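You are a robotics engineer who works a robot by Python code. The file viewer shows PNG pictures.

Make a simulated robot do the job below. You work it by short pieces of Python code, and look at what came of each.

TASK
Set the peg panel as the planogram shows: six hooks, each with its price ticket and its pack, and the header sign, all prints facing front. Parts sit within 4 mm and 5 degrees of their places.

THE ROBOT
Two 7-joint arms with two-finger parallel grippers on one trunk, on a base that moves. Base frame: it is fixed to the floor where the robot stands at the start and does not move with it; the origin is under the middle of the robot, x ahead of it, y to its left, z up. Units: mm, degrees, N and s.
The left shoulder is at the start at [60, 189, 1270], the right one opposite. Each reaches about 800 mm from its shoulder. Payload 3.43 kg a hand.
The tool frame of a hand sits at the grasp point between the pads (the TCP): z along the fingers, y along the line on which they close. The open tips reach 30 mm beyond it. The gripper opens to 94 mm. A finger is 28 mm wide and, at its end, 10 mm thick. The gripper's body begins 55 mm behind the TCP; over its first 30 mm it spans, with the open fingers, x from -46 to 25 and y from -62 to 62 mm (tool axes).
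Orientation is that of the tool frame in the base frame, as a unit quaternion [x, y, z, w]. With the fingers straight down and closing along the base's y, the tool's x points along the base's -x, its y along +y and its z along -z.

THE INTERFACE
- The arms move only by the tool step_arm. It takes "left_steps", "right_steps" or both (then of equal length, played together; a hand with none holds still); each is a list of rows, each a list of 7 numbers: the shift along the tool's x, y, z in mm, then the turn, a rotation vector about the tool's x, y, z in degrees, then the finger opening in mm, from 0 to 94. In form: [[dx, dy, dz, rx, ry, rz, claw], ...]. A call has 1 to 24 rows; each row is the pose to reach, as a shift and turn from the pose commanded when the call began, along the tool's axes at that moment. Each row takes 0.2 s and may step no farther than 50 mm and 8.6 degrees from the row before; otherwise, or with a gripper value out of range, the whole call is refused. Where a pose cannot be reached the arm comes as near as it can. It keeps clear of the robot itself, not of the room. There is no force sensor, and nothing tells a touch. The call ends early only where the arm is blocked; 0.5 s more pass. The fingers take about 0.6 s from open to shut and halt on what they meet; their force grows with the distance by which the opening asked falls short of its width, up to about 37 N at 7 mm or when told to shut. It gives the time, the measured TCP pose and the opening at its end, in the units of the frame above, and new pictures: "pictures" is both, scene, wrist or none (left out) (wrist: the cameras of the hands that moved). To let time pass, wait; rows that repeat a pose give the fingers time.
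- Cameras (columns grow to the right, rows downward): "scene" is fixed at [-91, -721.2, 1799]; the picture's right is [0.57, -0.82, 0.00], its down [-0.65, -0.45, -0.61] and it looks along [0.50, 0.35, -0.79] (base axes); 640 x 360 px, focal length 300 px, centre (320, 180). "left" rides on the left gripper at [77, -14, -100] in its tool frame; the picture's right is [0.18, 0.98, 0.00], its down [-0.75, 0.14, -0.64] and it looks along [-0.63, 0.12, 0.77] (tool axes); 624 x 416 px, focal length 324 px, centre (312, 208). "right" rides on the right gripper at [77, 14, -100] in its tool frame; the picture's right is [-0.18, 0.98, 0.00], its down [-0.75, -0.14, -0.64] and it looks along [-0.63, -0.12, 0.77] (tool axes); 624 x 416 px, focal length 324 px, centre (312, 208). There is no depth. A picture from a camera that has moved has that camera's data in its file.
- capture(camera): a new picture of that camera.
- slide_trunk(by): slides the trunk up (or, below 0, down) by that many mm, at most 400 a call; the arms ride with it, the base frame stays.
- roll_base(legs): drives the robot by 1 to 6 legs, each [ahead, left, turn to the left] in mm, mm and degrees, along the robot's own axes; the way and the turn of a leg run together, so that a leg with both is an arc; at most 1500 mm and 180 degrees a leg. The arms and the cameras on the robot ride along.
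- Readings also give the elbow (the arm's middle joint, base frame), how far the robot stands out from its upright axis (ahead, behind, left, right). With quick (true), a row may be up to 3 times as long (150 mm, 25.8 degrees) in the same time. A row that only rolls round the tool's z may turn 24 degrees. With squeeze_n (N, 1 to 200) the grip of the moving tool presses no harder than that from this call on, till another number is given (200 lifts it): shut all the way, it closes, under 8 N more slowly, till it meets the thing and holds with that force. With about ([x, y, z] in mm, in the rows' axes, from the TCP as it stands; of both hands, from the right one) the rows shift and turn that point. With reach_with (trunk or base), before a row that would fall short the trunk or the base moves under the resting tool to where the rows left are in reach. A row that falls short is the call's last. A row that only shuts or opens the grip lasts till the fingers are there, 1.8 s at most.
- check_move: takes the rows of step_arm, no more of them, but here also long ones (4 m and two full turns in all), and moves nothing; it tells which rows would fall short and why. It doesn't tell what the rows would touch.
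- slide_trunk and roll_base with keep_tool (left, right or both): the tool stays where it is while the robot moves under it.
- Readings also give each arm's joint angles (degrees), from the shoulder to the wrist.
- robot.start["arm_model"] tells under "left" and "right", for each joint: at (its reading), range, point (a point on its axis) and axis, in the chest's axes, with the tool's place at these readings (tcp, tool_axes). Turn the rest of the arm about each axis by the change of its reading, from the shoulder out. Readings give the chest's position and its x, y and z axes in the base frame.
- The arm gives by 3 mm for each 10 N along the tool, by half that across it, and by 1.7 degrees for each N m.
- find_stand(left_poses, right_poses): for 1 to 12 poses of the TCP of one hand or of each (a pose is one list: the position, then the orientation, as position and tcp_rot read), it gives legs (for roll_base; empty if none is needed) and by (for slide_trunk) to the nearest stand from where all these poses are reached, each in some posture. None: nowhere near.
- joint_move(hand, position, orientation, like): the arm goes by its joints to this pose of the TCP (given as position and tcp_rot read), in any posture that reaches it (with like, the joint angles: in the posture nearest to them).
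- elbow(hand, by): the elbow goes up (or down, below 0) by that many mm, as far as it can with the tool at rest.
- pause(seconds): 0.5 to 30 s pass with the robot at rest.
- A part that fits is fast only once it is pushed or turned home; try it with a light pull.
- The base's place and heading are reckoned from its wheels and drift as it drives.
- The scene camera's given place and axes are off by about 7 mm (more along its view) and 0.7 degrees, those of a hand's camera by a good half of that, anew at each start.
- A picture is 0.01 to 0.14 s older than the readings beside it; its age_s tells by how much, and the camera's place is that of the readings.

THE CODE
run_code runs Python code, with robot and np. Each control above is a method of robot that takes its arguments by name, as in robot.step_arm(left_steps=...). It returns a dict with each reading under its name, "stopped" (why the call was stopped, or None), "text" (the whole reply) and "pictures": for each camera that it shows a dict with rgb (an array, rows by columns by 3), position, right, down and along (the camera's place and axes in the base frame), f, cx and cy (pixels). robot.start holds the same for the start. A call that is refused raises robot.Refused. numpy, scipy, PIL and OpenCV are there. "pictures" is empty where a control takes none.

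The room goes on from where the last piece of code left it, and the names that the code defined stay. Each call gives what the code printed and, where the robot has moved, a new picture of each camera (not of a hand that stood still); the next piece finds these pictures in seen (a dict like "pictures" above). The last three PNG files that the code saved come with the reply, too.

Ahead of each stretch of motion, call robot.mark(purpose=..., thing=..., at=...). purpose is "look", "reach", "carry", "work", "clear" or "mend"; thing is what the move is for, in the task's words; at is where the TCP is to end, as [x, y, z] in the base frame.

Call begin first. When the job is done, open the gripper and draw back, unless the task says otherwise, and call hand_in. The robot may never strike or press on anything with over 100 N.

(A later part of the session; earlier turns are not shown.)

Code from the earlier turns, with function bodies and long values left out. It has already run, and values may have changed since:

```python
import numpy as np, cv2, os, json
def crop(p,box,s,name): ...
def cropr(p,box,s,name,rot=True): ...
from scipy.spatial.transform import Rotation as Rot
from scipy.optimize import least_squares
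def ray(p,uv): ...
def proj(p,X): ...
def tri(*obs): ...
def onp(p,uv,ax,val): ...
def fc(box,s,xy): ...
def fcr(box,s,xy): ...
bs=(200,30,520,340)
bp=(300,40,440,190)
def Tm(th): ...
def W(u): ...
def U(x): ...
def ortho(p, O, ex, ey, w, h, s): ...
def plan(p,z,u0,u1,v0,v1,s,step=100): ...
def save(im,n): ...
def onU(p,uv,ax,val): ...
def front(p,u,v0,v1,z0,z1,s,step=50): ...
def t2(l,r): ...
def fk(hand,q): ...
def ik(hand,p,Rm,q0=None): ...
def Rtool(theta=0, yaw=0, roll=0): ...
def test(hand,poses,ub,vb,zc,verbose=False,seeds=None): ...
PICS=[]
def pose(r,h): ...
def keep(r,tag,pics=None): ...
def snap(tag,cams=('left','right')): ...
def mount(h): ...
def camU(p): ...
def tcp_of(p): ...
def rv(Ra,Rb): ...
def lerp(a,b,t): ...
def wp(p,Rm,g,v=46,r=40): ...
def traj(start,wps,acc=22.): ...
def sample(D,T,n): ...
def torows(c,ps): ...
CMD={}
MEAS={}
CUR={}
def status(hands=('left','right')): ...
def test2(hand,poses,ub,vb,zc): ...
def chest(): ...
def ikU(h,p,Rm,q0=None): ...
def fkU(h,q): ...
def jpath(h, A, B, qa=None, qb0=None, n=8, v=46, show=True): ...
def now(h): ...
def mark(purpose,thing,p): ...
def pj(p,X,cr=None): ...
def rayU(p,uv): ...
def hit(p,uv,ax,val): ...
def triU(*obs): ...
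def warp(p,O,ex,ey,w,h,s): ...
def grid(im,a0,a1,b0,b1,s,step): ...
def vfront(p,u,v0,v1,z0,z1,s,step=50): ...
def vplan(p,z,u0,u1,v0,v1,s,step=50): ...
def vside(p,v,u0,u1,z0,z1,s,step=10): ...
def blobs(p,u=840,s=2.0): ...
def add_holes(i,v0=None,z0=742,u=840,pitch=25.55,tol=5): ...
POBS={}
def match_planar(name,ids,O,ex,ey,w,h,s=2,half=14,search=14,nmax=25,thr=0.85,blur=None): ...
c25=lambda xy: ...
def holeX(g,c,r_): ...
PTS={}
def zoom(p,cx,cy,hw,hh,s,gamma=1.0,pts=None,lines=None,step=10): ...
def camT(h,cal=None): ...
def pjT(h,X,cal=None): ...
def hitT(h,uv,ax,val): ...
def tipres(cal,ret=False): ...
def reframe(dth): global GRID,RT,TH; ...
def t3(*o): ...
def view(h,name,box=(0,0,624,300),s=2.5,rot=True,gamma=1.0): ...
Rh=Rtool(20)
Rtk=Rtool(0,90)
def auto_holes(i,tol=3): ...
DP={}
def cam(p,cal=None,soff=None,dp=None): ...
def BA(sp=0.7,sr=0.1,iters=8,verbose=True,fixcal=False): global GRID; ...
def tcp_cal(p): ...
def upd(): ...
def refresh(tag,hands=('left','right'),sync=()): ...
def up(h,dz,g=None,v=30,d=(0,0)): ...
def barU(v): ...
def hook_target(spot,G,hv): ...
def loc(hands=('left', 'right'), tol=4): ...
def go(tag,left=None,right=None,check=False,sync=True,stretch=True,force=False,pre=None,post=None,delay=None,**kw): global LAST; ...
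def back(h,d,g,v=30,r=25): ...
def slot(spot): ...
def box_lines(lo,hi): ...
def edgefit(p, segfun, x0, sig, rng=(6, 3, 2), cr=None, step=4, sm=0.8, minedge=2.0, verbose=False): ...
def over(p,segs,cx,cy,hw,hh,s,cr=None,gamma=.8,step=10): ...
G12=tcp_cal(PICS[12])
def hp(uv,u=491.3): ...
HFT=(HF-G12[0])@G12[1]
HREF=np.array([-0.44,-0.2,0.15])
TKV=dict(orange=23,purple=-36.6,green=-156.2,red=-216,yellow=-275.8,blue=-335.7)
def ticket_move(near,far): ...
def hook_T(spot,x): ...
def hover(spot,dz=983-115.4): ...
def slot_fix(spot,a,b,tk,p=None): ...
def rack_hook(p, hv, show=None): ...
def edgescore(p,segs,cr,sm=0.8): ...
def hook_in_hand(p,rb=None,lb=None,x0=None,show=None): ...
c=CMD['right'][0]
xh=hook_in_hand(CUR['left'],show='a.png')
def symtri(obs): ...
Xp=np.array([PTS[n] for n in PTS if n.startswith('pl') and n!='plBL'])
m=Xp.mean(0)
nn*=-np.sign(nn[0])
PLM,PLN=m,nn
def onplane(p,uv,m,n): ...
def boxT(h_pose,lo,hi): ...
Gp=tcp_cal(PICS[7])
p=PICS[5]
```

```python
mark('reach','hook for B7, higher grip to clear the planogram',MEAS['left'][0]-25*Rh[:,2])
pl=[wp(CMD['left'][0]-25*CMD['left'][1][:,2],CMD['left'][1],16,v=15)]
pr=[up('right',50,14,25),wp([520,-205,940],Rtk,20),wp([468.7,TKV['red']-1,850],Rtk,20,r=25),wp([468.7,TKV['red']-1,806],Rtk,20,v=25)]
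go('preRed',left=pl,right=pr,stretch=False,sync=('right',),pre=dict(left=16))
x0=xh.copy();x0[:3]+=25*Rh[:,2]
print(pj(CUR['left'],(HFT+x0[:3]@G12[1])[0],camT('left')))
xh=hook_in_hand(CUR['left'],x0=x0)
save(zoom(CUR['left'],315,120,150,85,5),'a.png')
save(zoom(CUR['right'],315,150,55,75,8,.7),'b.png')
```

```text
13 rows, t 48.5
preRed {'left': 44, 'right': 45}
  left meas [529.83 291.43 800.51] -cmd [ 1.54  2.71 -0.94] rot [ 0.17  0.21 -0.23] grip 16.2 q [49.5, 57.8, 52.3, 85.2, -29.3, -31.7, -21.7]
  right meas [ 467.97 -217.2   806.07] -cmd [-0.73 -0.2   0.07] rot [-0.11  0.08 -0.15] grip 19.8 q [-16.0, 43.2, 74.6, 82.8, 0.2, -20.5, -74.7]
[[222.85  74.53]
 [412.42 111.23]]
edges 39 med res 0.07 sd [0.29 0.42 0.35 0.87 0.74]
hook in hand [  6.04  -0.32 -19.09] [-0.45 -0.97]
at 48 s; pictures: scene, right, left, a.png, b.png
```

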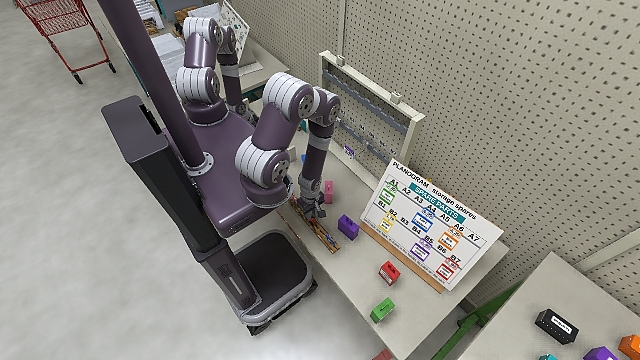

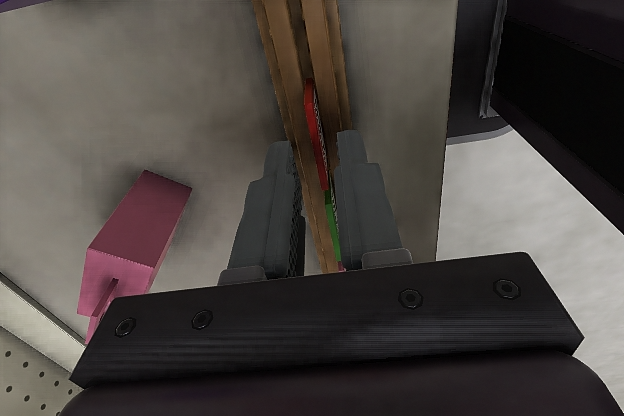

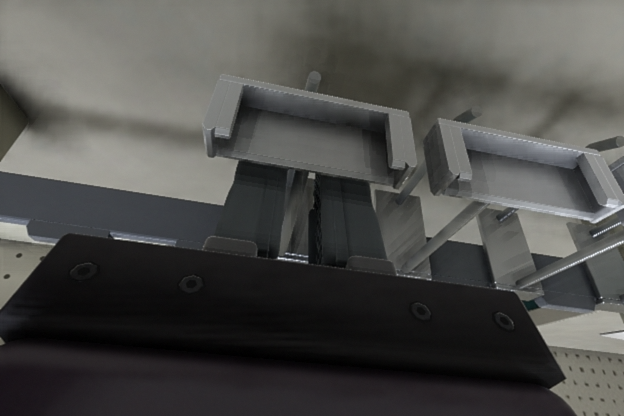

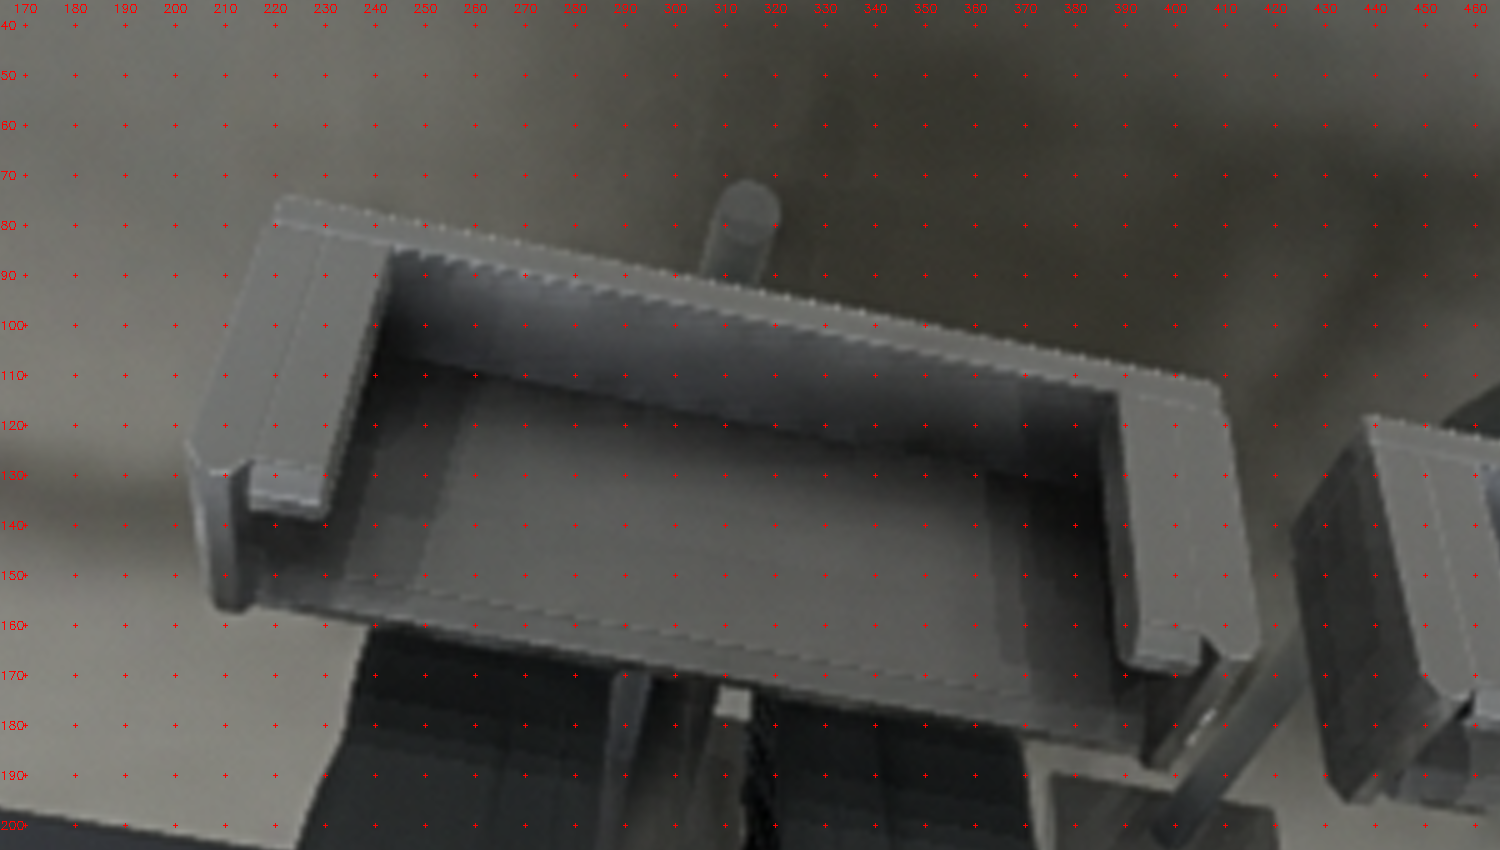

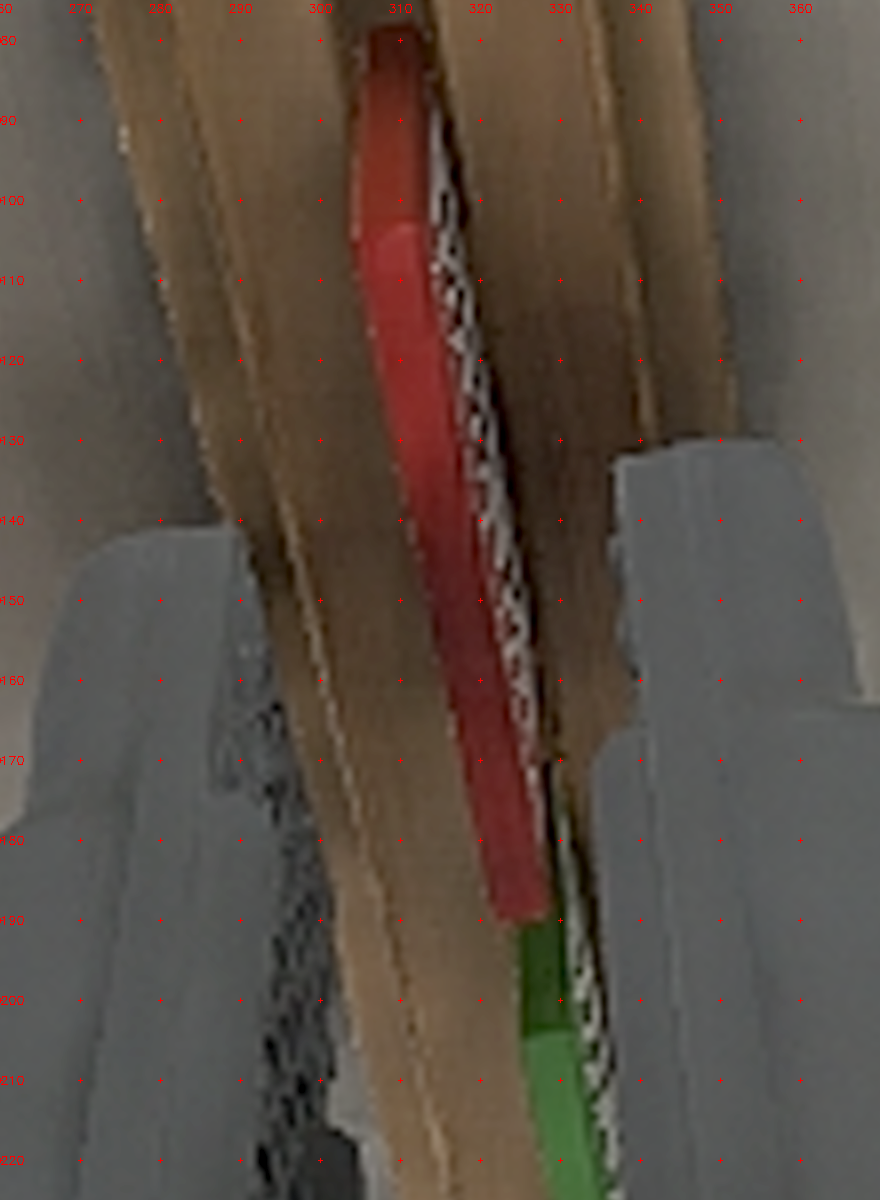

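```python
def hook_in_hand(p,rb=None,lb=None,x0=None,show=None,rng=(3,2,2)):
    piv=(np.array([530,153.7,802])-G12[0])@G12[1]
    def sf(x): return (HFT-piv)@(G12[1].T@Rot.from_rotvec(np.radians(np.r_[x[3],0.15,x[4]])).as_matrix()@G12[1]).T+piv+x[:3]@G12[1]
    cr=camT('left');x=np.r_[HREF,0.2,-.4] if x0 is None else x0
    if rb is not None:
        t0=x[:3].copy();xx=least_squares(lambda t:np.r_[(pj(p,sf(np.r_[t,.2,-.4])[0],cr)-[rb,lb]).ravel(),0.1*(t-t0)],t0).x;x=np.r_[xx,.2,-.4]
    x=edgefit(p,sf,x,[5,5,5,1,.5],rng=rng,cr=cr,verbose=True)
    if show:
        q=pj(p,sf(x).mean((0,1)),cr);save(over(p,sf(x),q[0],q[1],150,75,5,cr),show)
    print('hook in hand',x[:3]-HREF,x[3:])
    return x
xh=hook_in_hand(CUR['left'],(221,74),(409,111.8),x0=x0,rng=(1.5,1.5))
d=ticket_move(np.array([308.2,103.5]),np.array([325.3,190.0]))
P0=MEAS['right'][0]+d
mark('reach','red price ticket and hook',P0)
go('grRed',left=[wp(CMD['left'][0]+[0,xh[1]-HREF[1],0],CMD['left'][1],16,v=3)],right=[wp(P0+[0,0,14],Rtk,18,v=15,r=4),wp(P0,Rtk,16,v=12)],post=dict(left=0,right=0),sync=('right',))
xh[1]=HREF[1];xh=hook_in_hand(CUR['left'],x0=xh,show='a.png',rng=(2,1.5))
save(zoom(CUR['right'],312,125,30,45,12,.7),'b.png')
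```

```text
edges 41 med res 0.19 sd [0.18 0.21 0.21 0.44 0.37]
hook in hand [  8.85  -1.17 -22.44] [ 0.25 -0.51]
ticket near corner in tool [23.34 -0.57 43.25] z by reading 43.271231887182466 res [ 0.09 -0.   -0.11 -0.   -0.03] move [  0.52   0.96 -24.53]
5 rows, t 50.3
grRed {'left': 46, 'right': 47}
  left meas [529.45 290.11 800.28] -cmd [ 1.16  2.55 -1.17] rot [-0.18  0.02 -0.03] grip 8.2 q [49.4, 57.6, 52.8, 85.2, -28.5, -32.5, -22.5]
  right meas [ 469.22 -216.58  783.75] -cmd [ 0.72 -0.33  2.22] rot [ 0.01 -0.26  0.44] grip 2.8 q [-16.0, 49.0, 74.1, 77.6, -0.4, -20.8, -73.6]
edges 41 med res 0.17 sd [0.17 0.22 0.2  0.46 0.38]
hook in hand [  9.57   0.03 -22.42] [ 0.15 -0.39]
at 50 s; pictures: scene, right, left, a.png, b.png
```

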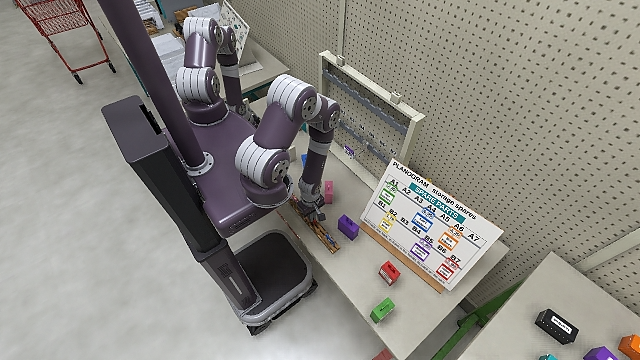

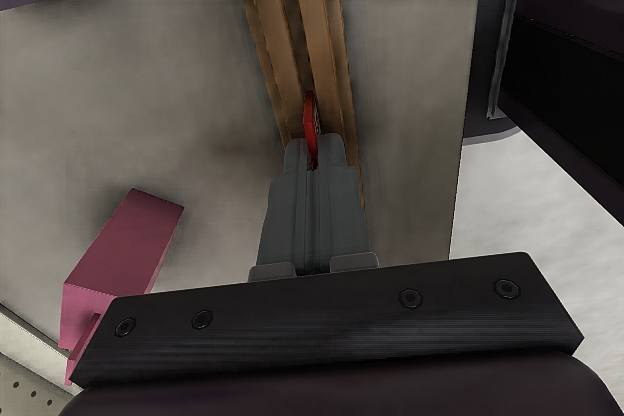

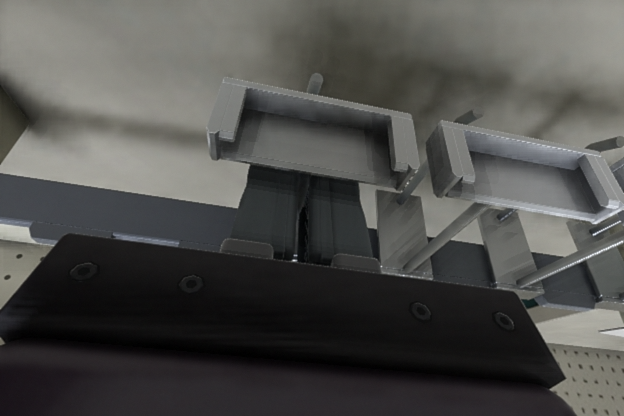

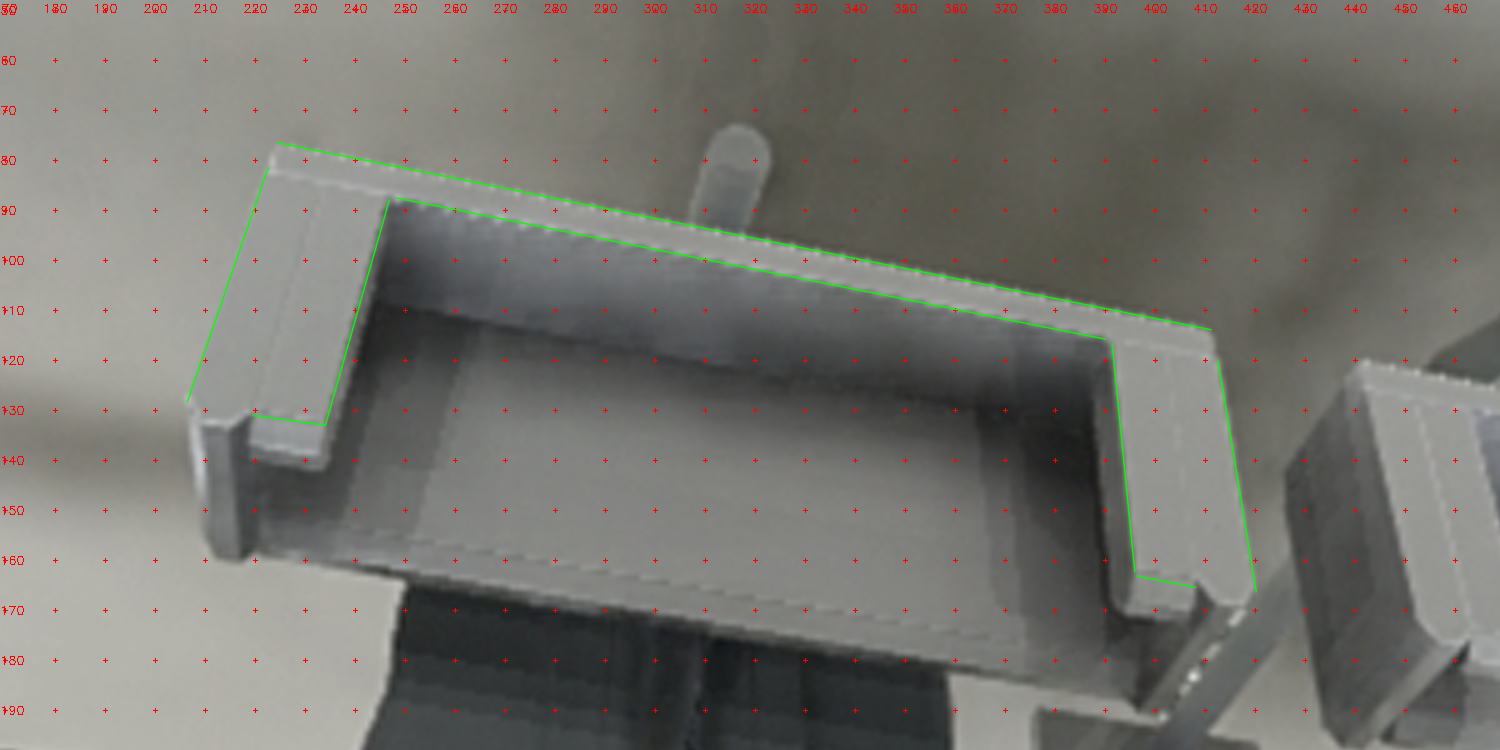

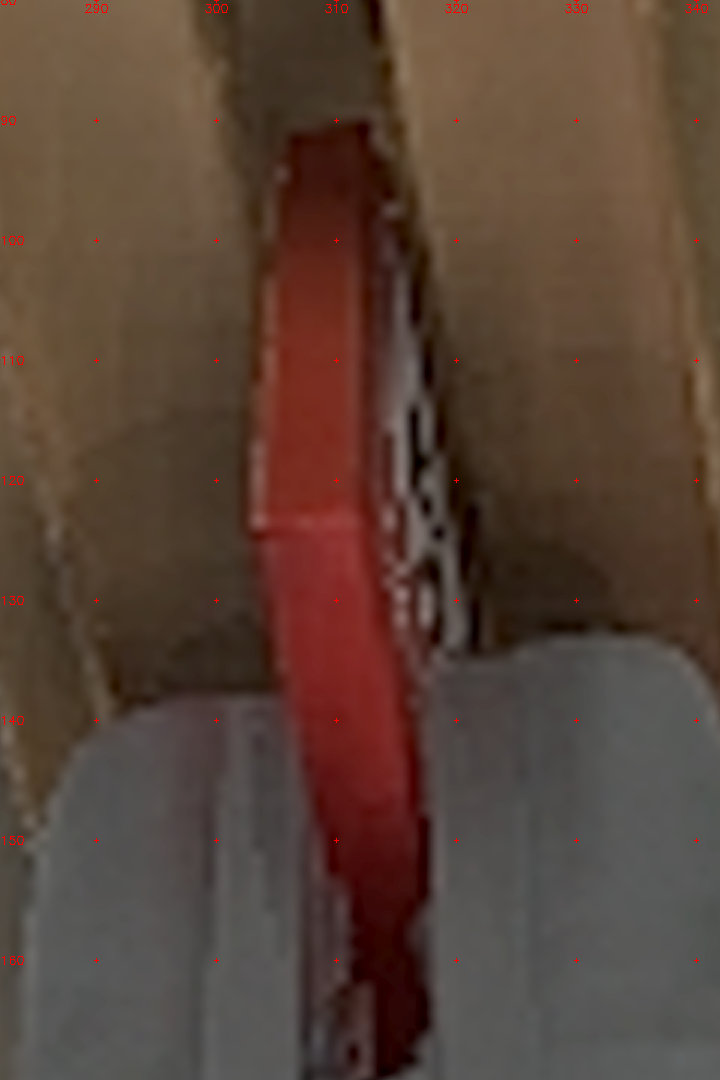

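```python
T=hook_T('B7',xh)+[-0.6,0.2,0.5];print(T)
pl=[up('left',25,0,14),up('left',60,0,30),wp([590,130,930],Rh,0),wp([630,-190,945],Rh,0,r=70),wp(T+[-28,0,30],Rh,0)]
pr=[up('right',50,0,22),wp([520,-330,940],Rtk,0,r=60),wp([720,-500,1085],Rtk,0)]
if go('x',left=pl,right=pr,stretch=False,check=2):
    mark('carry','hook to B7',pl[-1]['p'])
    go('preB7',left=pl,right=pr,stretch=False)
    loc()
    xh=hook_in_hand(CUR['left'],x0=xh,rng=(2,1.5))
    save(vfront(CUR['left'],805.8,-350,-130,880,960,6,10),'a.png')
    save(zoom(CUR['right'],110,110,110,110,5),'b.png')
```

```text
[ 750.39 -265.23  916.89]
x 18 rows: every row is in reach
0 [[529, 290, 811], [469, -217, 796]]
1 [[529, 290, 827], [469, -217, 818]]
2 [[530, 289, 855], [473, -225, 842]]
3 [[542, 257, 875], [486, -255, 870]]
4 [[557, 218, 892], [500, -286, 899]]
5 [[571, 179, 908], [517, -317, 927]]
6 [[585, 140, 924], [540, -346, 953]]
7 [[594, 97, 931], [569, -372, 976]]
8 [[600, 53, 934], [599, -397, 997]]
9 [[605, 8, 936], [629, -423, 1019]]
10 [[611, -36, 938], [659, -448, 1041]]
11 [[616, -80, 940], [689, -474, 1063]]
12 [[622, -125, 942], [712, -493, 1079]]
13 [[632, -168, 944], [720, -500, 1085]]
14 [[655, -206, 945], [720, -500, 1085]]
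15 [[687, -237, 946], [720, -500, 1085]]
16 [[713, -257, 947], [720, -500, 1085]]
17 [[722, -265, 947], [720, -500, 1085]]
18 rows, t 55.9
preB7 {'left': 48, 'right': 49}
  left meas [ 719.61 -264.11  950.69] -cmd [-2.78  1.12  3.8 ] rot [ 0.21 -0.32 -0.23] grip 8.2 q [-47.5, 82.7, -21.9, 81.2, 147.0, -27.8, -103.9]
  right meas [ 721.32 -496.92 1086.96] -cmd [1.32 3.08 1.96] rot [ 0.3   0.01 -0.23] grip 2.8 q [28.8, 46.1, 2.1, 85.8, 0.0, 45.7, -119.5]
holes 48 19 20
holes 49 0 0
  left loc [ 719.32 -265.07  950.1 ] -cmd [-3.08  0.15  3.22] rot [ 0.23 -0.24 -0.16] dp [-0.22 -0.85 -0.45  0.    0.07 -0.06]
  right loc [ 721.32 -496.92 1086.96] -cmd [1.32 3.08 1.96] rot [ 0.3   0.01 -0.23] dp None
edges 40 med res 0.27 sd [0.19 0.19 0.24 0.45 0.37]
hook in hand [  9.62  -0.17 -21.62] [ 5.12 -0.38]
at 56 s; pictures: scene, right, left, a.png, b.png
```

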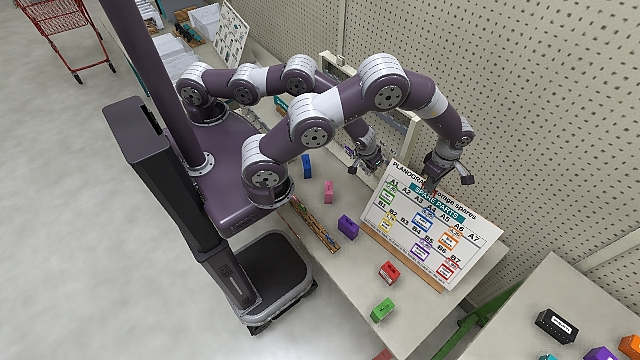

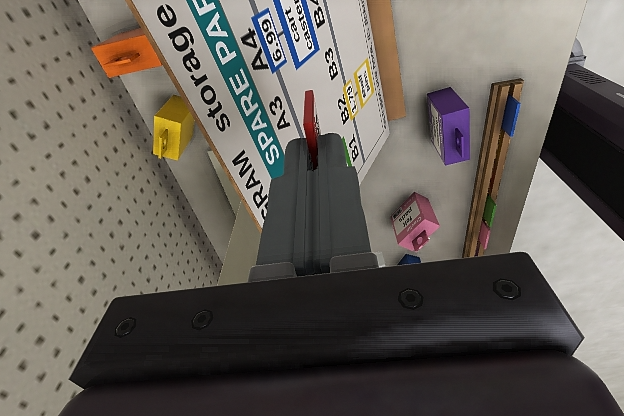

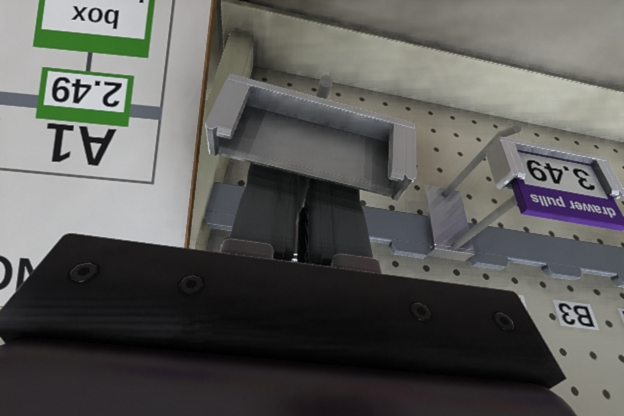

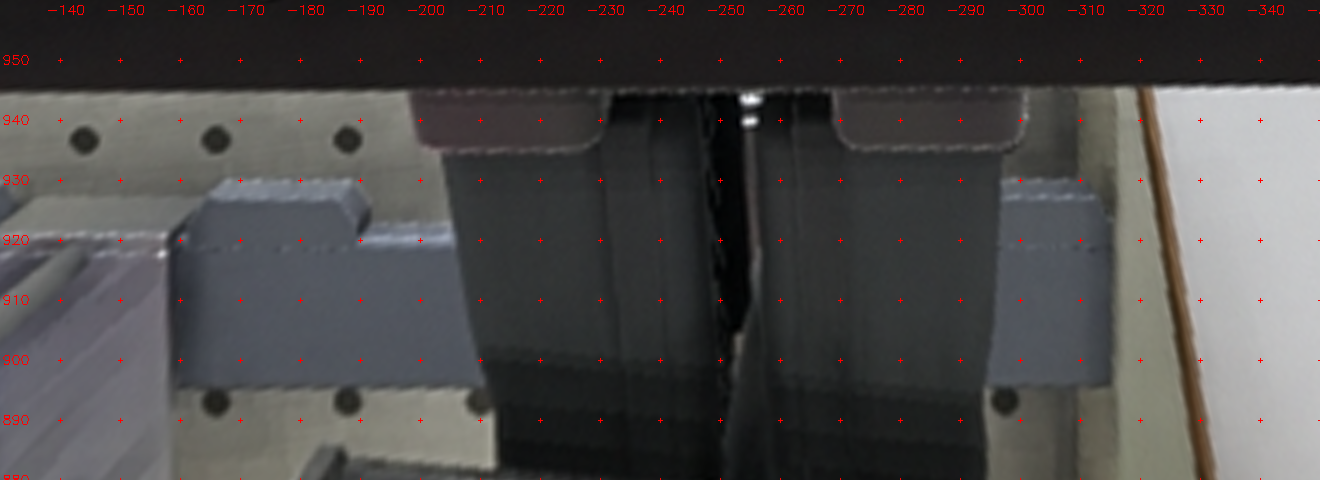

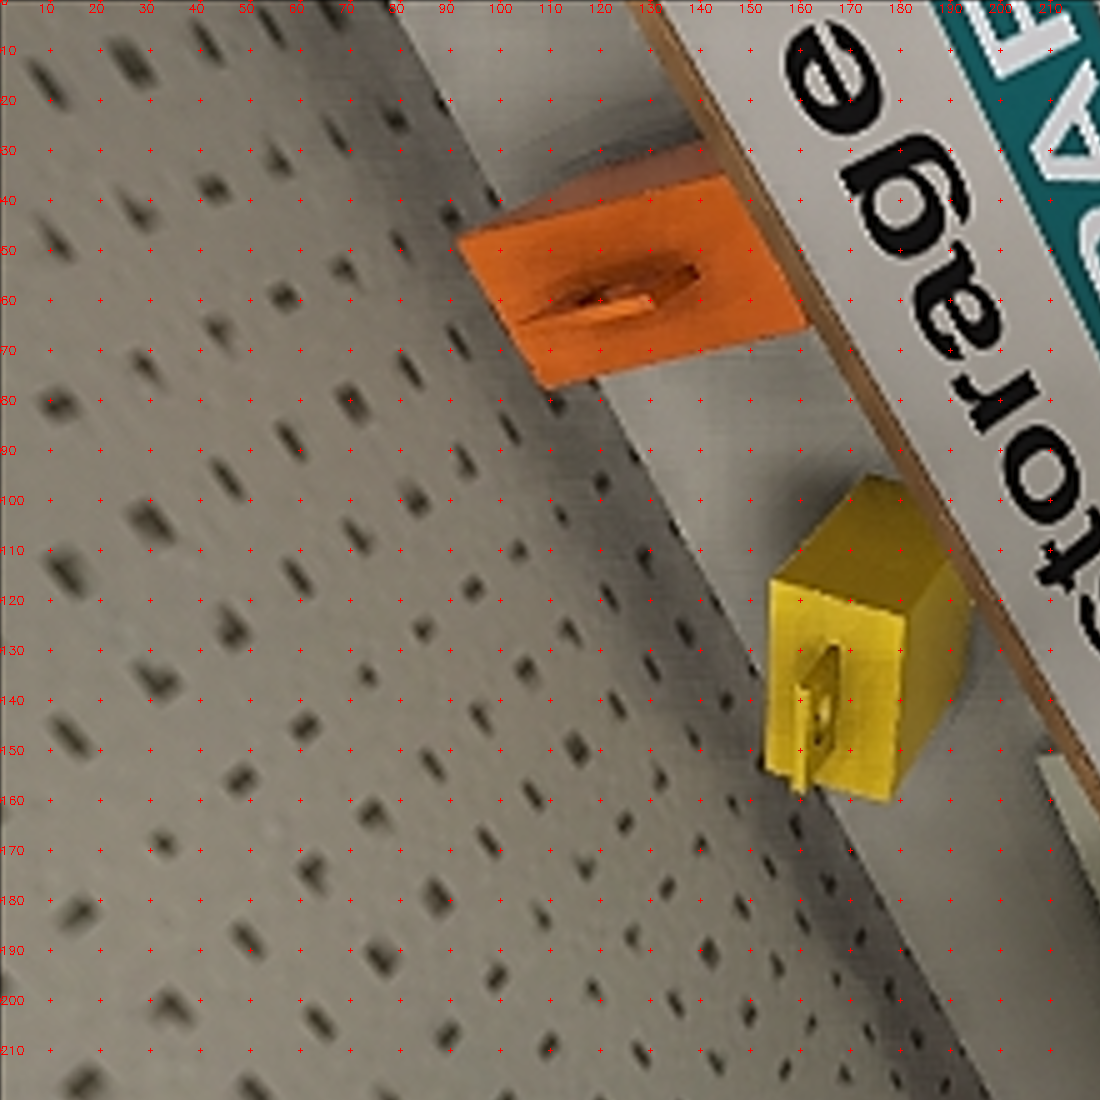

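```python
T=hook_T('B7',xh)+[-0.7,0.3,0.8];Rr=Rot.from_euler('x',-5,degrees=True).as_matrix()@Rh;print(T)
pl=[wp(T+[-12,0,30],Rr,0,v=14,r=4),wp(T+[0,0,28],Rr,0,v=12,r=4),wp(T,Rr,0,v=10)]
mark('carry','hook into notch B7',T)
go('seatB7',left=pl)
loc(('left',))
xh=hook_in_hand(CUR['left'],x0=xh,rng=(2,1.5),show='a.png')
```

```text
[ 750.25 -264.93  916.39]
6 rows, t 57.5
seatB7 {'left': 50, 'right': 51}
  left meas [ 750.74 -265.06  917.58] -cmd [ 0.49 -0.14  1.19] rot [0.18 0.06 0.21] grip 8.2 q [-43.5, 88.8, -20.0, 71.8, 154.4, -23.6, -113.3]
holes 50 17 17
  left loc [ 750.41 -265.01  917.18] -cmd [ 0.17 -0.08  0.79] rot [0.19 0.11 0.23] dp [-0.28  0.11 -0.33 -0.    0.04 -0.03]
edges 41 med res 0.32 sd [0.15 0.18 0.19 0.42 0.37]
hook in hand [  9.73  -0.31 -21.68] [ 5.36 -0.47]
at 57 s; pictures: scene, left, a.png
```

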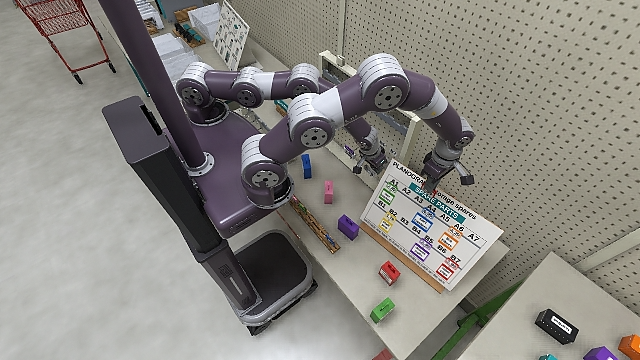

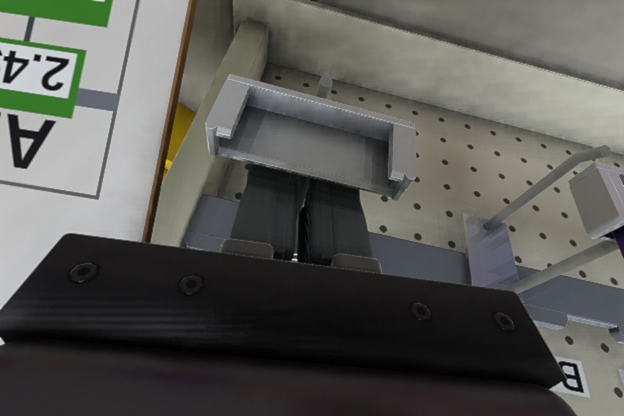

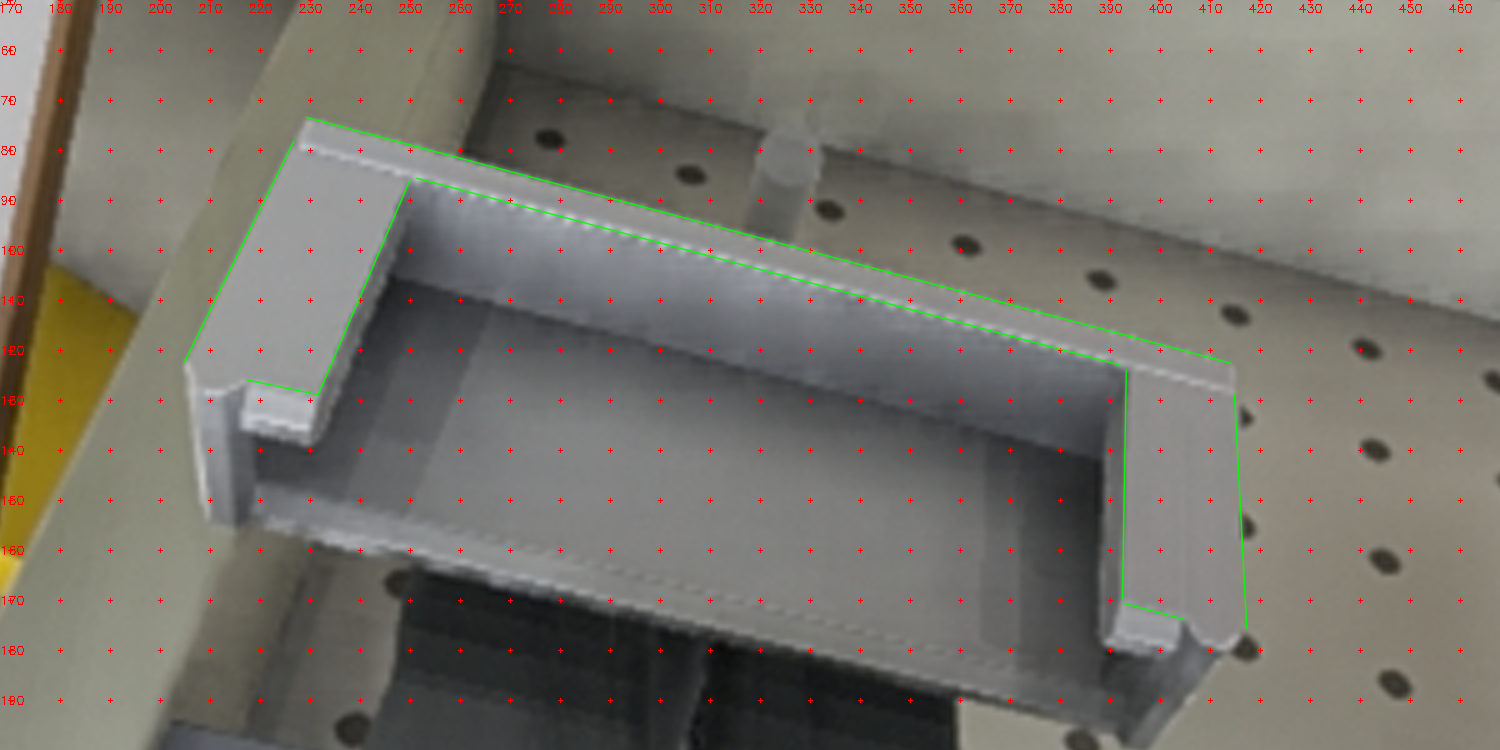

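```python
POBS['plTL']={0:fc(bs,4,(770,515)),4:fcr((200,170,340,270),10,(326,574)),35:(181,128)}
G1=match_planar('pm',[49,4,9,1],PTS['plBL']+0*PLN+(np.array([773.4,-309.1,991.5])-PTS['plBL'])*1.05+np.array([-2.6,20,0]),np.array([53.5,-413.7,0])/417.1,(PTS['plBL']-np.array([773.4,-309.1,991.5]))/np.linalg.norm(PTS['plBL']-np.array([773.4,-309.1,991.5])),460,340,nmax=50,thr=0.93,blur=1.5,search=6,half=12)
BA(verbose=False,iters=4);upd();print(DP.get(49))
# blue tab from picture 10
A,B=PTS['blFRT'],PTS['blFLT'];ex=(B-A);ex[2]=0;wb=np.linalg.norm(ex);ex/=wb;nb=np.array([ex[1],-ex[0],0]);cb=(PTS['blFRT']+PTS['blFLT']+PTS['blBRT']+PTS['blBLT'])/4
print('blue',cb,wb,np.linalg.norm(PTS['blBRT']-A),np.degrees(np.arctan2(nb[1],nb[0])))
for i in (10,14):
    im=warp(PICS[i],cb-1.5*nb+ex*30+[0,0,35],-ex,[0,0,-1],60,45,12);save(grid(im,-30,30,-10,35,12,5),'ab'[i==14]+'.png')
p=PICS[49]
print('yellow top',[hit(p,uv,2,794) for uv in [(154,115.5),(181.3,123),(177.8,160.3),(152.7,153.5)]])
print('orange top',[hit(p,uv,2,794) for uv in [(91,47.7),(145,35),(162,64.8),(108.5,77.8)]])
print('wall base',[hit(p,uv,2,720) for uv in [(78,0),(120,78),(196,217)]])
save(np.hstack([vplan(PICS[i],794,400,640,-700,-500,2.5,20) for i in (0,1,4)]),'c.png')
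```

```text
pm {49: 0, 4: 13, 9: 18, 1: 28}
[-0.18 -0.21  0.18 -0.04  0.05  0.03]
blue [612.91  13.77 794.22] 84.31563026556209 33.04714531318462 -28.000222823557078
yellow top [array([ 944.95, -440.17,  794.  ]), array([ 914.47, -424.33,  794.  ]), array([ 944.07, -371.64,  794.  ]), array([ 974.16, -388.11,  794.  ])]
orange top [array([ 976.35, -527.94,  794.  ]), array([ 909.13, -529.26,  794.  ]), array([ 905.29, -496.67,  794.  ]), array([ 975.89, -493.98,  794.  ])]
wall base [array([1009.1, -570.8,  720. ]), array([1009.77, -475.09,  720.  ]), array([1009.45, -206.38,  720.  ])]
at 57 s; pictures: a.png, b.png, c.png
```

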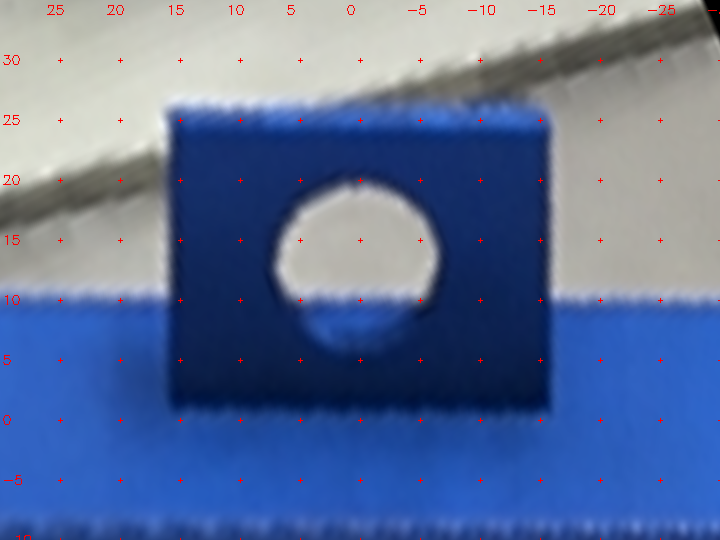

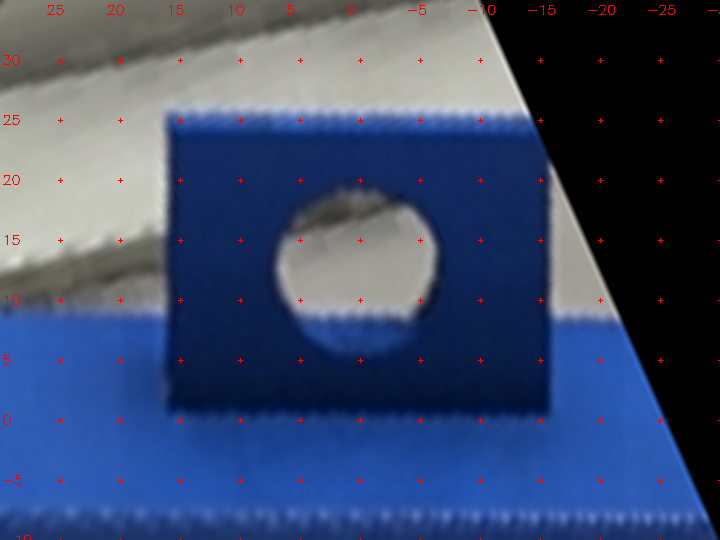

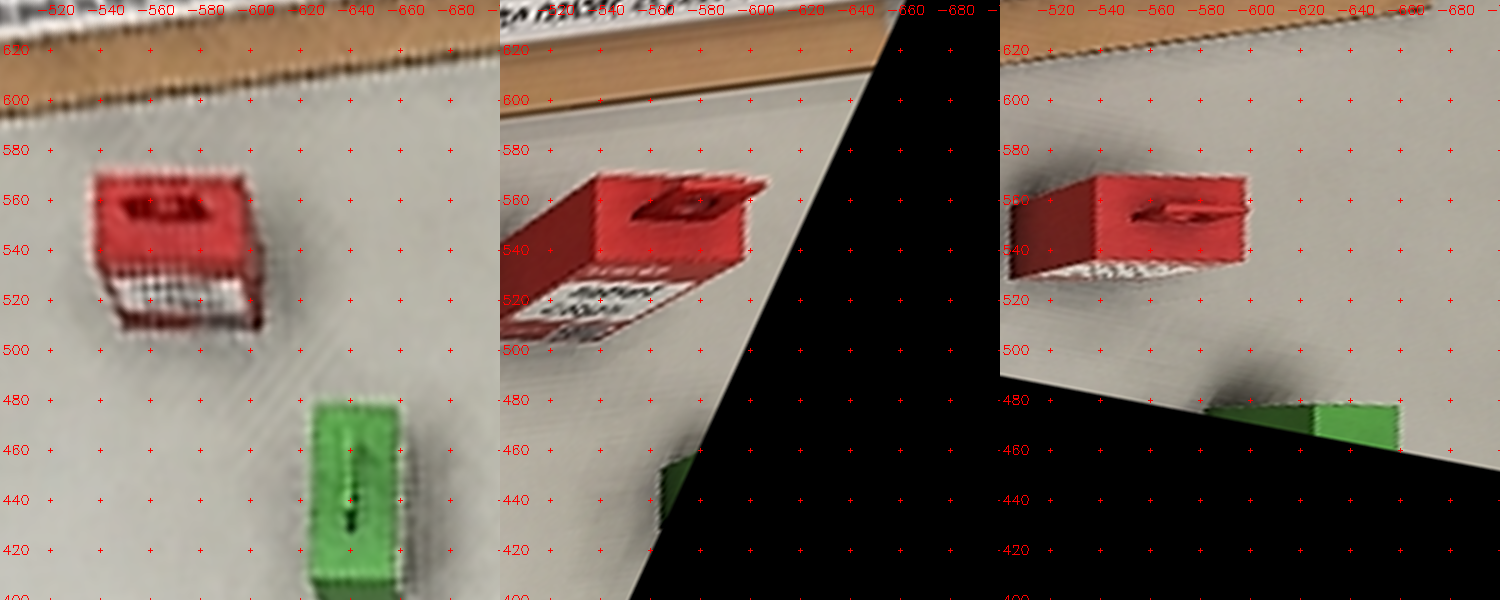

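```python
print('top beam',t3((0,fc(bp,9,(172,127))),(5,fc(bp,9,(172,127)))) if False else '')
save(np.hstack([zoom(PICS[3],560,60,64,60,6),zoom(PICS[49],200,190,64,60,6)]),'a.png')
p=PICS[16];print('left post foot',[hit(p,c25(xy),2,724.5) for xy in [(432,562),(484,570),(526,503),(378,622)]])
p=PICS[3];print('right post foot',[hit(p,c25(xy),2,724.5) for xy in [(1275,588),(1305,594),(1262,541),(1318,636)]],'plano base',[hit(p,c25(xy),2,724) for xy in [(1295,653),(1440,657),(1322,748)]])
p=PICS[4];print('plano base front',[hit(p,c25(xy),2,724) for xy in [(886,619),(1309,466)]])
print('pink',[hit(p,c25(xy),2,794.3) for xy in [(585,611),(550,657),(641,717),(673,672)]])
p=PICS[17];print('rack post top',[hit(p,c25(xy),2,812) for xy in [(466,246),(554,235),(555,250),(468,261)]])
p=PICS[0];print('top',[hit(p,fc(bp,9,xy),0,u) for xy,u in [((172,127),800),((1046,740),800),((1130,685),848),((245,92),848)]])
```

```text
top beam 
left post foot [array([804.71, 168.51, 724.5 ]), array([805.98, 148.53, 724.5 ]), array([838.07, 147.31, 724.5 ]), array([778.92, 173.41, 724.5 ])]
right post foot [array([ 808.04, -323.06,  724.5 ]), array([ 807.81, -342.87,  724.5 ]), array([ 840.51, -319.92,  724.5 ]), array([ 780.96, -345.8 ,  724.5 ])] plano base [array([ 767.12, -328.64,  724.  ]), array([ 782.92, -423.14,  724.  ]), array([ 713.14, -334.23,  724.  ])]
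plano base front [array([ 609.85, -350.03,  724.  ]), array([ 658.14, -724.76,  724.  ])]
pink [array([ 635.31, -146.35,  794.3 ]), array([ 611.99, -123.71,  794.3 ]), array([ 568.37, -177.41,  794.3 ]), array([ 589.06, -198.95,  794.3 ])]
rack post top [array([567.46, 116.44, 812.  ]), array([615.79, 115.65, 812.  ]), array([616.28, 104.5 , 812.  ]), array([569.21, 105.31, 812.  ])]
top [array([ 800.  ,  160.42, 1171.07]), array([ 800.  , -337.96, 1171.49]), array([ 848.  , -335.76, 1169.46]), array([ 848.  ,  169.18, 1166.76])]
at 57 s; pictures: a.png
```

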